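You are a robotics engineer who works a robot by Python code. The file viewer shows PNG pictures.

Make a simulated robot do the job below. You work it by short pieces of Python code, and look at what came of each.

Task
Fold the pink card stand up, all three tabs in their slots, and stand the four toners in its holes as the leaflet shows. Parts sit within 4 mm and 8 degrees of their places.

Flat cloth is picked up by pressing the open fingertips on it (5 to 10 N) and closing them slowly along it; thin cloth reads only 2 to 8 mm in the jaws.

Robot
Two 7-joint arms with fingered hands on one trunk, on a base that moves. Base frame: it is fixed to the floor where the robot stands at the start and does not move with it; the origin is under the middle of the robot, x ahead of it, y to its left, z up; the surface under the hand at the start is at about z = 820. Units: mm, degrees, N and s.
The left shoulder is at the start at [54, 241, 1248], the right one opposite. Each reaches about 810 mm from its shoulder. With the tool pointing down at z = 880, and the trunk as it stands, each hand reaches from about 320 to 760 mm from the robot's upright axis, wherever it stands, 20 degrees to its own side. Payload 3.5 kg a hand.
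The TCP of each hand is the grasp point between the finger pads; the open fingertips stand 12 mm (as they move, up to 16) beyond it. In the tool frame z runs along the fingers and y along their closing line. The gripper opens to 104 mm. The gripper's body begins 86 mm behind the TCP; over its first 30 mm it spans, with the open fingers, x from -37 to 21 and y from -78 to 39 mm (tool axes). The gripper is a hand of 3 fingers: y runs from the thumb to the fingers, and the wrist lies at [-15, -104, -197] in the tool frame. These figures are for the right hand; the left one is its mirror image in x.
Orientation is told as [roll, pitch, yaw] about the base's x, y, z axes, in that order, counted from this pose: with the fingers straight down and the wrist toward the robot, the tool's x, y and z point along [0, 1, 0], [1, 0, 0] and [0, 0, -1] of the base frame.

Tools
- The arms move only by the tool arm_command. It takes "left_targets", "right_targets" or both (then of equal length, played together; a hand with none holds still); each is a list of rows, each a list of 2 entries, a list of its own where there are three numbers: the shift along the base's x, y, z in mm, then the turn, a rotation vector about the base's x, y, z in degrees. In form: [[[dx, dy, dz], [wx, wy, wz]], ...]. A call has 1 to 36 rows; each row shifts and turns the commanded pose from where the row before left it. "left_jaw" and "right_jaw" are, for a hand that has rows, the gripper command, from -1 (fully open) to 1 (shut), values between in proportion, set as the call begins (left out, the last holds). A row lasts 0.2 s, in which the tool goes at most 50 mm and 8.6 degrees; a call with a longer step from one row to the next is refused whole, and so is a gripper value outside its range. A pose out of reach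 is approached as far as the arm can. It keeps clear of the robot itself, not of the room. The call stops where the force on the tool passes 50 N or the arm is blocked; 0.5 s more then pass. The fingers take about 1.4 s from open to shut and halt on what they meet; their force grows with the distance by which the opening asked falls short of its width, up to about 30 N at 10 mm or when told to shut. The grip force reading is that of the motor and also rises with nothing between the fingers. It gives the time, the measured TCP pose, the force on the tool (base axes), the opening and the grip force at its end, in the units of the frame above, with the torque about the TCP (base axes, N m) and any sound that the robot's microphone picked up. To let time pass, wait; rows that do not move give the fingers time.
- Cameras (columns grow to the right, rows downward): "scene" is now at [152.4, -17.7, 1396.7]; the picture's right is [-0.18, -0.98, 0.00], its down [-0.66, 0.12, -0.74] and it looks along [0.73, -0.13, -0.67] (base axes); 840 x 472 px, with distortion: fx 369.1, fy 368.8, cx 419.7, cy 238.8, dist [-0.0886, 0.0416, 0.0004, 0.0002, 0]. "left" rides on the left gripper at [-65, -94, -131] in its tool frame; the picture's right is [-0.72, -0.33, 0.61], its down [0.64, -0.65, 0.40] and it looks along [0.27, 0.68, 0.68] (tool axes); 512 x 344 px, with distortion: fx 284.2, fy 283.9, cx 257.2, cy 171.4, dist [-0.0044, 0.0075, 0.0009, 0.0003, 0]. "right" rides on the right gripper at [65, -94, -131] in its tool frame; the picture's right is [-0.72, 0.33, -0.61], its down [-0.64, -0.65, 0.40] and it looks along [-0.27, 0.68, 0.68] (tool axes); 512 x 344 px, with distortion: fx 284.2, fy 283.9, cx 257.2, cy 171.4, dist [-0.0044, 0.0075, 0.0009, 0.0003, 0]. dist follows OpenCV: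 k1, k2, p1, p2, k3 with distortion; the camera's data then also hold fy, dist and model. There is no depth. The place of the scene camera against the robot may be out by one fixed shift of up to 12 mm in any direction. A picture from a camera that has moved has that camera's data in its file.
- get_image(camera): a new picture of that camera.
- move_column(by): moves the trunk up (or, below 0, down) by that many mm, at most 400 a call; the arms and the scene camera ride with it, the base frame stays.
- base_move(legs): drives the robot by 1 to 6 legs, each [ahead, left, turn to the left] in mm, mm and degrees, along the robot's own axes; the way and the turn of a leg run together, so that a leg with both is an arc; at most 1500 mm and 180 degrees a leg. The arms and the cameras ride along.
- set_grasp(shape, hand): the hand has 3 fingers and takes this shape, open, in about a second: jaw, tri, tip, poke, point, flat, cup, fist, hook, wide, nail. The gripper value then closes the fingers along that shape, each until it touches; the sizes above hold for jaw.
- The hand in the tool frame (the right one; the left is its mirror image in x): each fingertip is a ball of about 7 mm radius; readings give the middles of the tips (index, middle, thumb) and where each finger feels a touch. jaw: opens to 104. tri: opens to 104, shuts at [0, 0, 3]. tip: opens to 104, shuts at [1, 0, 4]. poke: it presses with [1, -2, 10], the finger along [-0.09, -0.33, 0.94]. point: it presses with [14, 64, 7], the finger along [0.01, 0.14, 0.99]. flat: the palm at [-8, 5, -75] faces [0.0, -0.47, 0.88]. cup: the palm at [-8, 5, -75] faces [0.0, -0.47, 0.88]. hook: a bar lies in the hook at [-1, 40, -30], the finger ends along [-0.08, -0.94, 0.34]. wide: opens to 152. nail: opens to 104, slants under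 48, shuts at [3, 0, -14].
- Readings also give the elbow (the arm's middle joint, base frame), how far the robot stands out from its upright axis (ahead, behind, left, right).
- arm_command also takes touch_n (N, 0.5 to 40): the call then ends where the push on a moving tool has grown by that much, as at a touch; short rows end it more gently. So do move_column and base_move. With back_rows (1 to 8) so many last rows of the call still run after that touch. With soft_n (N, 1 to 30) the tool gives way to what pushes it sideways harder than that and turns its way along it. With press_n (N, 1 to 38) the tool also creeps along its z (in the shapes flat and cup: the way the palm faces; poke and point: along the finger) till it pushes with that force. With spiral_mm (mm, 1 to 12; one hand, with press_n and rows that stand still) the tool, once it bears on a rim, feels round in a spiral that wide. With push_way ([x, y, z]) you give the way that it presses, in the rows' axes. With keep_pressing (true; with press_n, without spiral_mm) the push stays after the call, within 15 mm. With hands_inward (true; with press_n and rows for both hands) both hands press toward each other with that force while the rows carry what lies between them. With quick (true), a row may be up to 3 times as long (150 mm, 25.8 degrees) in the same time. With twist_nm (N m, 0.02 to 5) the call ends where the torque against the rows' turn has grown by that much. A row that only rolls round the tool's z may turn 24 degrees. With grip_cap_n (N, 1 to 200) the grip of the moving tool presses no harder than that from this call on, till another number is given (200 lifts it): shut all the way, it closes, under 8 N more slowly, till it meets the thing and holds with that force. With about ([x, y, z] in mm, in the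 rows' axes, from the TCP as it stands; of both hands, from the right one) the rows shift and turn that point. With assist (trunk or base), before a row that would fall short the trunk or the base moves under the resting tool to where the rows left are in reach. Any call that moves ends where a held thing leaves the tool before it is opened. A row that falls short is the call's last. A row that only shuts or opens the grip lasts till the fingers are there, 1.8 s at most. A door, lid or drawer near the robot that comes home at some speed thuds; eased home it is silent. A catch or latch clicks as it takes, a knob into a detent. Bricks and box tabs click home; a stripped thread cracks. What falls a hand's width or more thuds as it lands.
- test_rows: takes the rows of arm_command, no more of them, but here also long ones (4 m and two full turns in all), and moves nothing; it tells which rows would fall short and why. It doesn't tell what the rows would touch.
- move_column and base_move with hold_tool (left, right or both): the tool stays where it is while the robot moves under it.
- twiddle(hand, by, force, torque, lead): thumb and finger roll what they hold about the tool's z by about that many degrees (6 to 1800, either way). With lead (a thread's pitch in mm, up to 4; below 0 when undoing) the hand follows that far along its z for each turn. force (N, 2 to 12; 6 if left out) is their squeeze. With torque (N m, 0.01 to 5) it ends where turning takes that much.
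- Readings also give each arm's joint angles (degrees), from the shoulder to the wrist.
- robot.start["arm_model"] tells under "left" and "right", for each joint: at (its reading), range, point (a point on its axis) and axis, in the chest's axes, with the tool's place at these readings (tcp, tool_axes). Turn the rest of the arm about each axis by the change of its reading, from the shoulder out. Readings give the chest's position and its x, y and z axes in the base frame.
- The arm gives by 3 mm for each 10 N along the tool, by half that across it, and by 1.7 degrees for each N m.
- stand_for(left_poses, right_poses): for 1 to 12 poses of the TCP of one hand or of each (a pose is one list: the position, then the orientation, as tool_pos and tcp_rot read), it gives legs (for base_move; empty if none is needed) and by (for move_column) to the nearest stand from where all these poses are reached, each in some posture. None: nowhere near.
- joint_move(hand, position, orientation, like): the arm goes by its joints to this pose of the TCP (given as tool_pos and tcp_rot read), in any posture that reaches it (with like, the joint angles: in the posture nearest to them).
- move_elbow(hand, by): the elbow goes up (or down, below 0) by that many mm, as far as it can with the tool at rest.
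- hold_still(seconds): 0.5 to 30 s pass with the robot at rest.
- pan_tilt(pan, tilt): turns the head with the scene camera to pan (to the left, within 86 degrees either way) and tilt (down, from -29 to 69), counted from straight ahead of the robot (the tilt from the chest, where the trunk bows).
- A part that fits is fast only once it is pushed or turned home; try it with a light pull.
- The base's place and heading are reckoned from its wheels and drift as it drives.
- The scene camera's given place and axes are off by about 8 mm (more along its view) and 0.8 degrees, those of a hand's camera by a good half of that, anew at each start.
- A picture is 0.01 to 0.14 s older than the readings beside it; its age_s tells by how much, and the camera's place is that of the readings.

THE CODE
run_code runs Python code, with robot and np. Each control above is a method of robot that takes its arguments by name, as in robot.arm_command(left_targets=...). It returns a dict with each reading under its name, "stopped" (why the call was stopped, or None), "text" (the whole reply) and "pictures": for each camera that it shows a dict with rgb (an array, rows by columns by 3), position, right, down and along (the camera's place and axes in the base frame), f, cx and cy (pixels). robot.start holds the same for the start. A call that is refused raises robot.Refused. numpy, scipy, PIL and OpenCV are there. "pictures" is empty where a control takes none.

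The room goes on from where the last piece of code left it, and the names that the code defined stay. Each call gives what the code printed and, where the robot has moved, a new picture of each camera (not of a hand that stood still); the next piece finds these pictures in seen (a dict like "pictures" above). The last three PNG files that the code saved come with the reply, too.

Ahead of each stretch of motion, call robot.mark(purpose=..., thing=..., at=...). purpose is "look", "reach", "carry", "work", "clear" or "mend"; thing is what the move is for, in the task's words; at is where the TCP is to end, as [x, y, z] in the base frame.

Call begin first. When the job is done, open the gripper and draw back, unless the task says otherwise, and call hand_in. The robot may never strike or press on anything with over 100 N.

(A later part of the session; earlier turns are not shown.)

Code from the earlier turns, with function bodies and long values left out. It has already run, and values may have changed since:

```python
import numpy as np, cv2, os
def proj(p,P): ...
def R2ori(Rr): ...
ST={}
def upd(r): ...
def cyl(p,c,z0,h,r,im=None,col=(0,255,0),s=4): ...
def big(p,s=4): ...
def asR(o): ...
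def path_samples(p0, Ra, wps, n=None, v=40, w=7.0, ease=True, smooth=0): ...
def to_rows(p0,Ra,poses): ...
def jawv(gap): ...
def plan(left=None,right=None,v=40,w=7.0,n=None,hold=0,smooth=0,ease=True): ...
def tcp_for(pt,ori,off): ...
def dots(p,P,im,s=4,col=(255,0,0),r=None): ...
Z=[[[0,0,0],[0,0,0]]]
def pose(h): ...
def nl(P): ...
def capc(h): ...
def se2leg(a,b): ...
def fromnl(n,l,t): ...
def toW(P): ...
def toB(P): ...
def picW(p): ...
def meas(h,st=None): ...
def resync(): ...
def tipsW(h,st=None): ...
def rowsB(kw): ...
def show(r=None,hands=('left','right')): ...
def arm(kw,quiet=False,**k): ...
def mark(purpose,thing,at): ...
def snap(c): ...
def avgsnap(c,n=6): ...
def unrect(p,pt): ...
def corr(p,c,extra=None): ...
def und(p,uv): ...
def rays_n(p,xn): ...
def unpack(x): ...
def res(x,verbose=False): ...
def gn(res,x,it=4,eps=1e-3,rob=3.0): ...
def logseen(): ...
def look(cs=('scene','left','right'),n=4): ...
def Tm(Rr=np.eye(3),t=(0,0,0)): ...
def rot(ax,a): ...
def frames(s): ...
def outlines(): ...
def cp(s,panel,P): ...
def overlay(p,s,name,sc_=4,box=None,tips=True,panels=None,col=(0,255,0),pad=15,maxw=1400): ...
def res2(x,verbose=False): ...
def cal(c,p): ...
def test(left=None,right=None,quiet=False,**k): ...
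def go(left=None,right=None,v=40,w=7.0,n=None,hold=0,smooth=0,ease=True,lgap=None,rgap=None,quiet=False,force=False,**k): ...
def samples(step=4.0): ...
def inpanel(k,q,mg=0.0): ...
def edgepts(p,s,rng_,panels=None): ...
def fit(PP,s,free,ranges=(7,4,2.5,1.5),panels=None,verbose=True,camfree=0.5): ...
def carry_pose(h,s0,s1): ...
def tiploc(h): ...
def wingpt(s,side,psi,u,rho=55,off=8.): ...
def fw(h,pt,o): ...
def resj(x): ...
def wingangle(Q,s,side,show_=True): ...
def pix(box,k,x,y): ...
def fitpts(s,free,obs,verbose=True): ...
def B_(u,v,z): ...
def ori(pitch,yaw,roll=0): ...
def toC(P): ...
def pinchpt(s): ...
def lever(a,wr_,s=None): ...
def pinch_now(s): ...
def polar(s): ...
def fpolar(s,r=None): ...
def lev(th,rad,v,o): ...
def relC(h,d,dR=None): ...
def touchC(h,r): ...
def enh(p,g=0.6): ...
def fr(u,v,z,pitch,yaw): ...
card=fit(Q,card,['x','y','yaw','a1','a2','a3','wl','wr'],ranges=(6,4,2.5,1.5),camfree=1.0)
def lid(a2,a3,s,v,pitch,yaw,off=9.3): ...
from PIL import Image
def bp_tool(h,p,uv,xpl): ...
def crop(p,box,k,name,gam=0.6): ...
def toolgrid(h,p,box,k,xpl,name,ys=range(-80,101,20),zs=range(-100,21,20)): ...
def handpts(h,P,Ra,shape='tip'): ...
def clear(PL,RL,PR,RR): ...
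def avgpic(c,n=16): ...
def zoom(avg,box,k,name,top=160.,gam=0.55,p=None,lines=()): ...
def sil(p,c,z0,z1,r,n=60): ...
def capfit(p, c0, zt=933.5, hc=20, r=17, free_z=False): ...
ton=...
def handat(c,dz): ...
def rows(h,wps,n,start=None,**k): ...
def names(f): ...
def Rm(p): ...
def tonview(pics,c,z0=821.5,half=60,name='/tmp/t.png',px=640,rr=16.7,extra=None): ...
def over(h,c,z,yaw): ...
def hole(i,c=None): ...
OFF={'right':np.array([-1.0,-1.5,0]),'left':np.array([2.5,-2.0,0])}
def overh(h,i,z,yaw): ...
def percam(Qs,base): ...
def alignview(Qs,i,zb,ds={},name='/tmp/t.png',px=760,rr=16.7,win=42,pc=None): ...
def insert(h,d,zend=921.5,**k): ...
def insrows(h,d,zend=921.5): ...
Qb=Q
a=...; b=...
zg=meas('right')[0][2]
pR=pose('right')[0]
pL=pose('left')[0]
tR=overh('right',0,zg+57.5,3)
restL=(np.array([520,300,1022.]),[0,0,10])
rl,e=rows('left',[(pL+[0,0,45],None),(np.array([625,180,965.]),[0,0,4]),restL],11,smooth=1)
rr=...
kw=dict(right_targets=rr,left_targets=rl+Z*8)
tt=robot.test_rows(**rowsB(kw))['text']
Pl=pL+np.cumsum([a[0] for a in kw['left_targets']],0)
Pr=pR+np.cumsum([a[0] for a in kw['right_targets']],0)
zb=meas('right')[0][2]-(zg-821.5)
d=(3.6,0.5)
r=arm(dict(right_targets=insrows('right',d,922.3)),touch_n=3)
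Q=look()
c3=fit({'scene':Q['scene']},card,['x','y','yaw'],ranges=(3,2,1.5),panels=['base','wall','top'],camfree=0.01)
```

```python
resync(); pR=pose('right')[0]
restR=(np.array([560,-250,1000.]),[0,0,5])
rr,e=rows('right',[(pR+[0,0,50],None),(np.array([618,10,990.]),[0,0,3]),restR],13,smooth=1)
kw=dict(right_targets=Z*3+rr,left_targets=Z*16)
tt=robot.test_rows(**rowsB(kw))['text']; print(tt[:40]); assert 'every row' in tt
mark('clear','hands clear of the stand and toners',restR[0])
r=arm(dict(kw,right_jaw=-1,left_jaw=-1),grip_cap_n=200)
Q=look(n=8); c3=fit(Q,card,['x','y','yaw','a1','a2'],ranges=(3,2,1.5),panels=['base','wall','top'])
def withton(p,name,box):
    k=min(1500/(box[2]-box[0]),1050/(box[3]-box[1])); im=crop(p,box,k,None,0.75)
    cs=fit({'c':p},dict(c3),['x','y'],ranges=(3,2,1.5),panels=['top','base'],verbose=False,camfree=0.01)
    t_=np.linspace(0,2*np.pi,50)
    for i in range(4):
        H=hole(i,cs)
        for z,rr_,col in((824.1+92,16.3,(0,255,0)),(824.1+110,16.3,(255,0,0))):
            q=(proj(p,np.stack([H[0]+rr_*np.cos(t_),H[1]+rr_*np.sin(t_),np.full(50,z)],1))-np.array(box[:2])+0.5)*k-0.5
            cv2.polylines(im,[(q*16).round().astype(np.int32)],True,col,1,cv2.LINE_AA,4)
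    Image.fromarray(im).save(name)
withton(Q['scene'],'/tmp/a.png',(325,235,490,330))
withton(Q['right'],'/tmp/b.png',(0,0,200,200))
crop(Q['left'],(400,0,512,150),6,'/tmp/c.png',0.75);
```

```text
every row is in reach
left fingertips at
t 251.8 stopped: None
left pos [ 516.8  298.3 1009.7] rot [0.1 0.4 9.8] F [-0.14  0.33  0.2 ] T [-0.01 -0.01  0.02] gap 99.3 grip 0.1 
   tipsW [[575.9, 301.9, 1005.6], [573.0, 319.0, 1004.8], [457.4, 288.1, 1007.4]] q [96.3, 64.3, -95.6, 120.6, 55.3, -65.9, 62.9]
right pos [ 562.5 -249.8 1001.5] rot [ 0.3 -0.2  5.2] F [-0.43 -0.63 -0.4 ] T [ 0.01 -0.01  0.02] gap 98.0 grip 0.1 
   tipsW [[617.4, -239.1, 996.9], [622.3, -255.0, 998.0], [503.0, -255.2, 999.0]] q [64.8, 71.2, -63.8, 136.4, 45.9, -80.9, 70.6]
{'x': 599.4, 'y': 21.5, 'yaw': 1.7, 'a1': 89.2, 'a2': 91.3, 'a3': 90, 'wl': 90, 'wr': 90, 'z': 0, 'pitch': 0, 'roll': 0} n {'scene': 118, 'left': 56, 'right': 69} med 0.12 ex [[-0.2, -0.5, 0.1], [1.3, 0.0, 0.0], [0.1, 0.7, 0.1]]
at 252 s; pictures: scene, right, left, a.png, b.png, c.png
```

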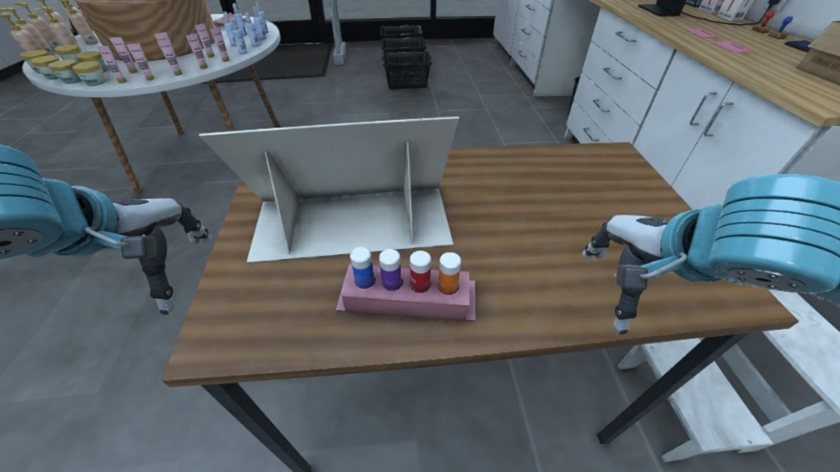

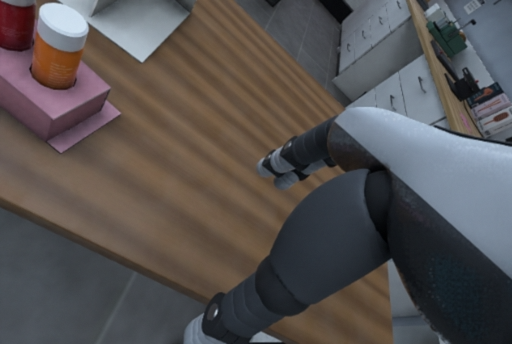

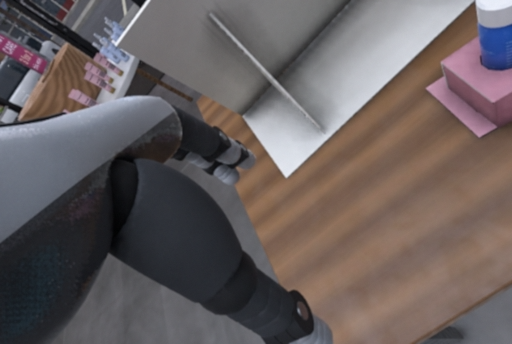

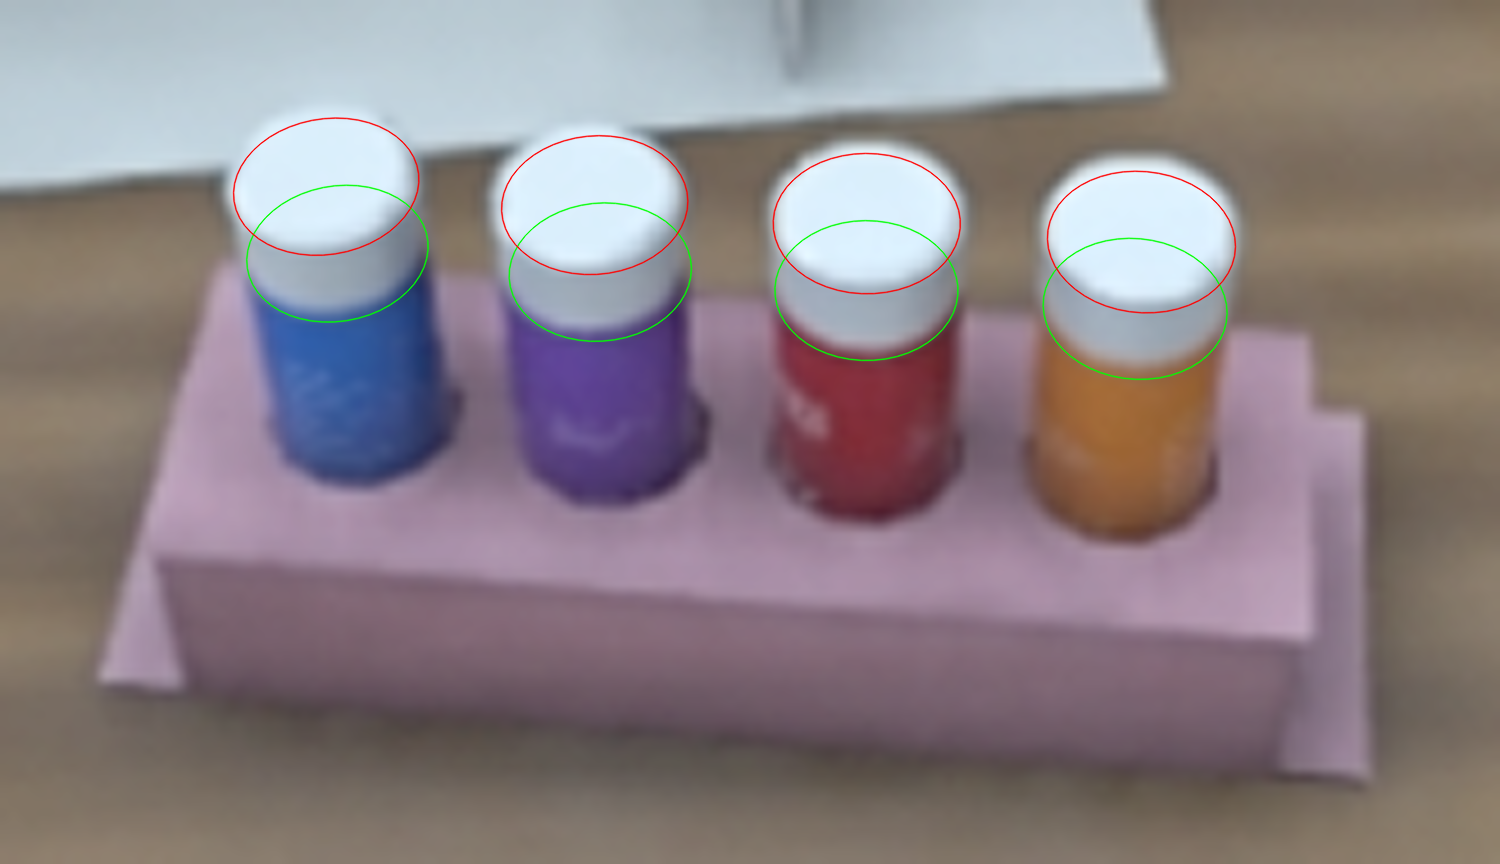

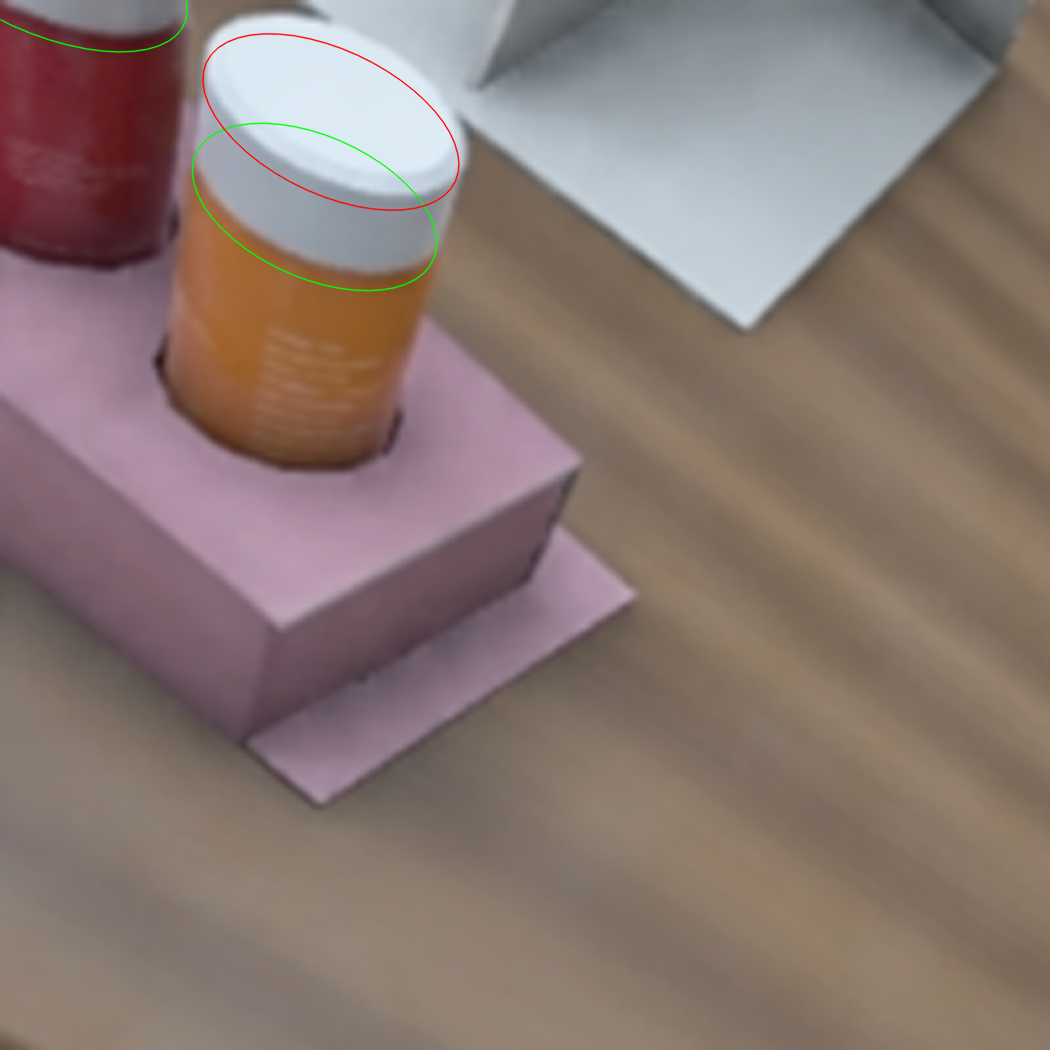

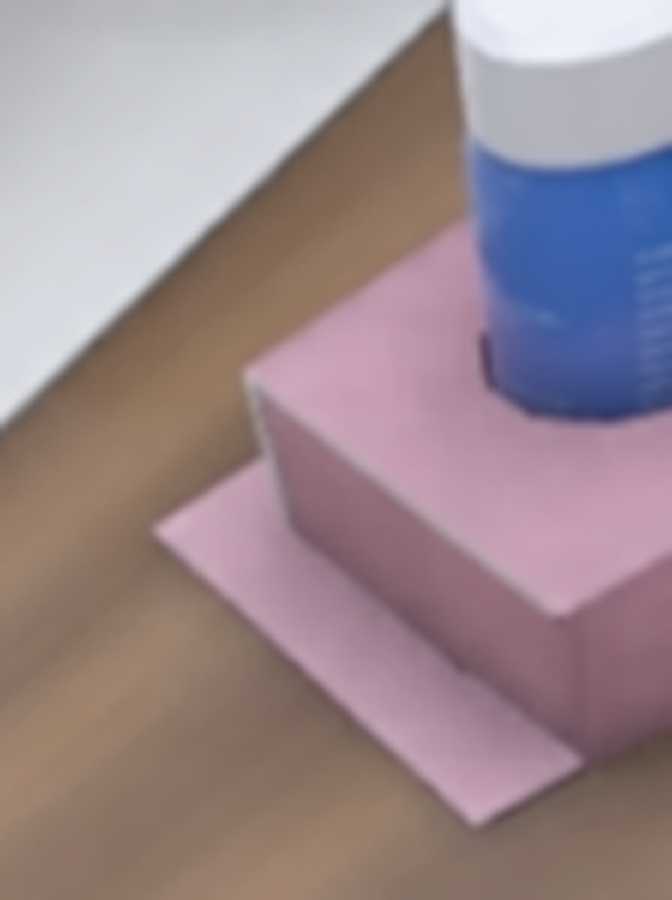

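Request:
hand_in()

```text
Handed in.
```

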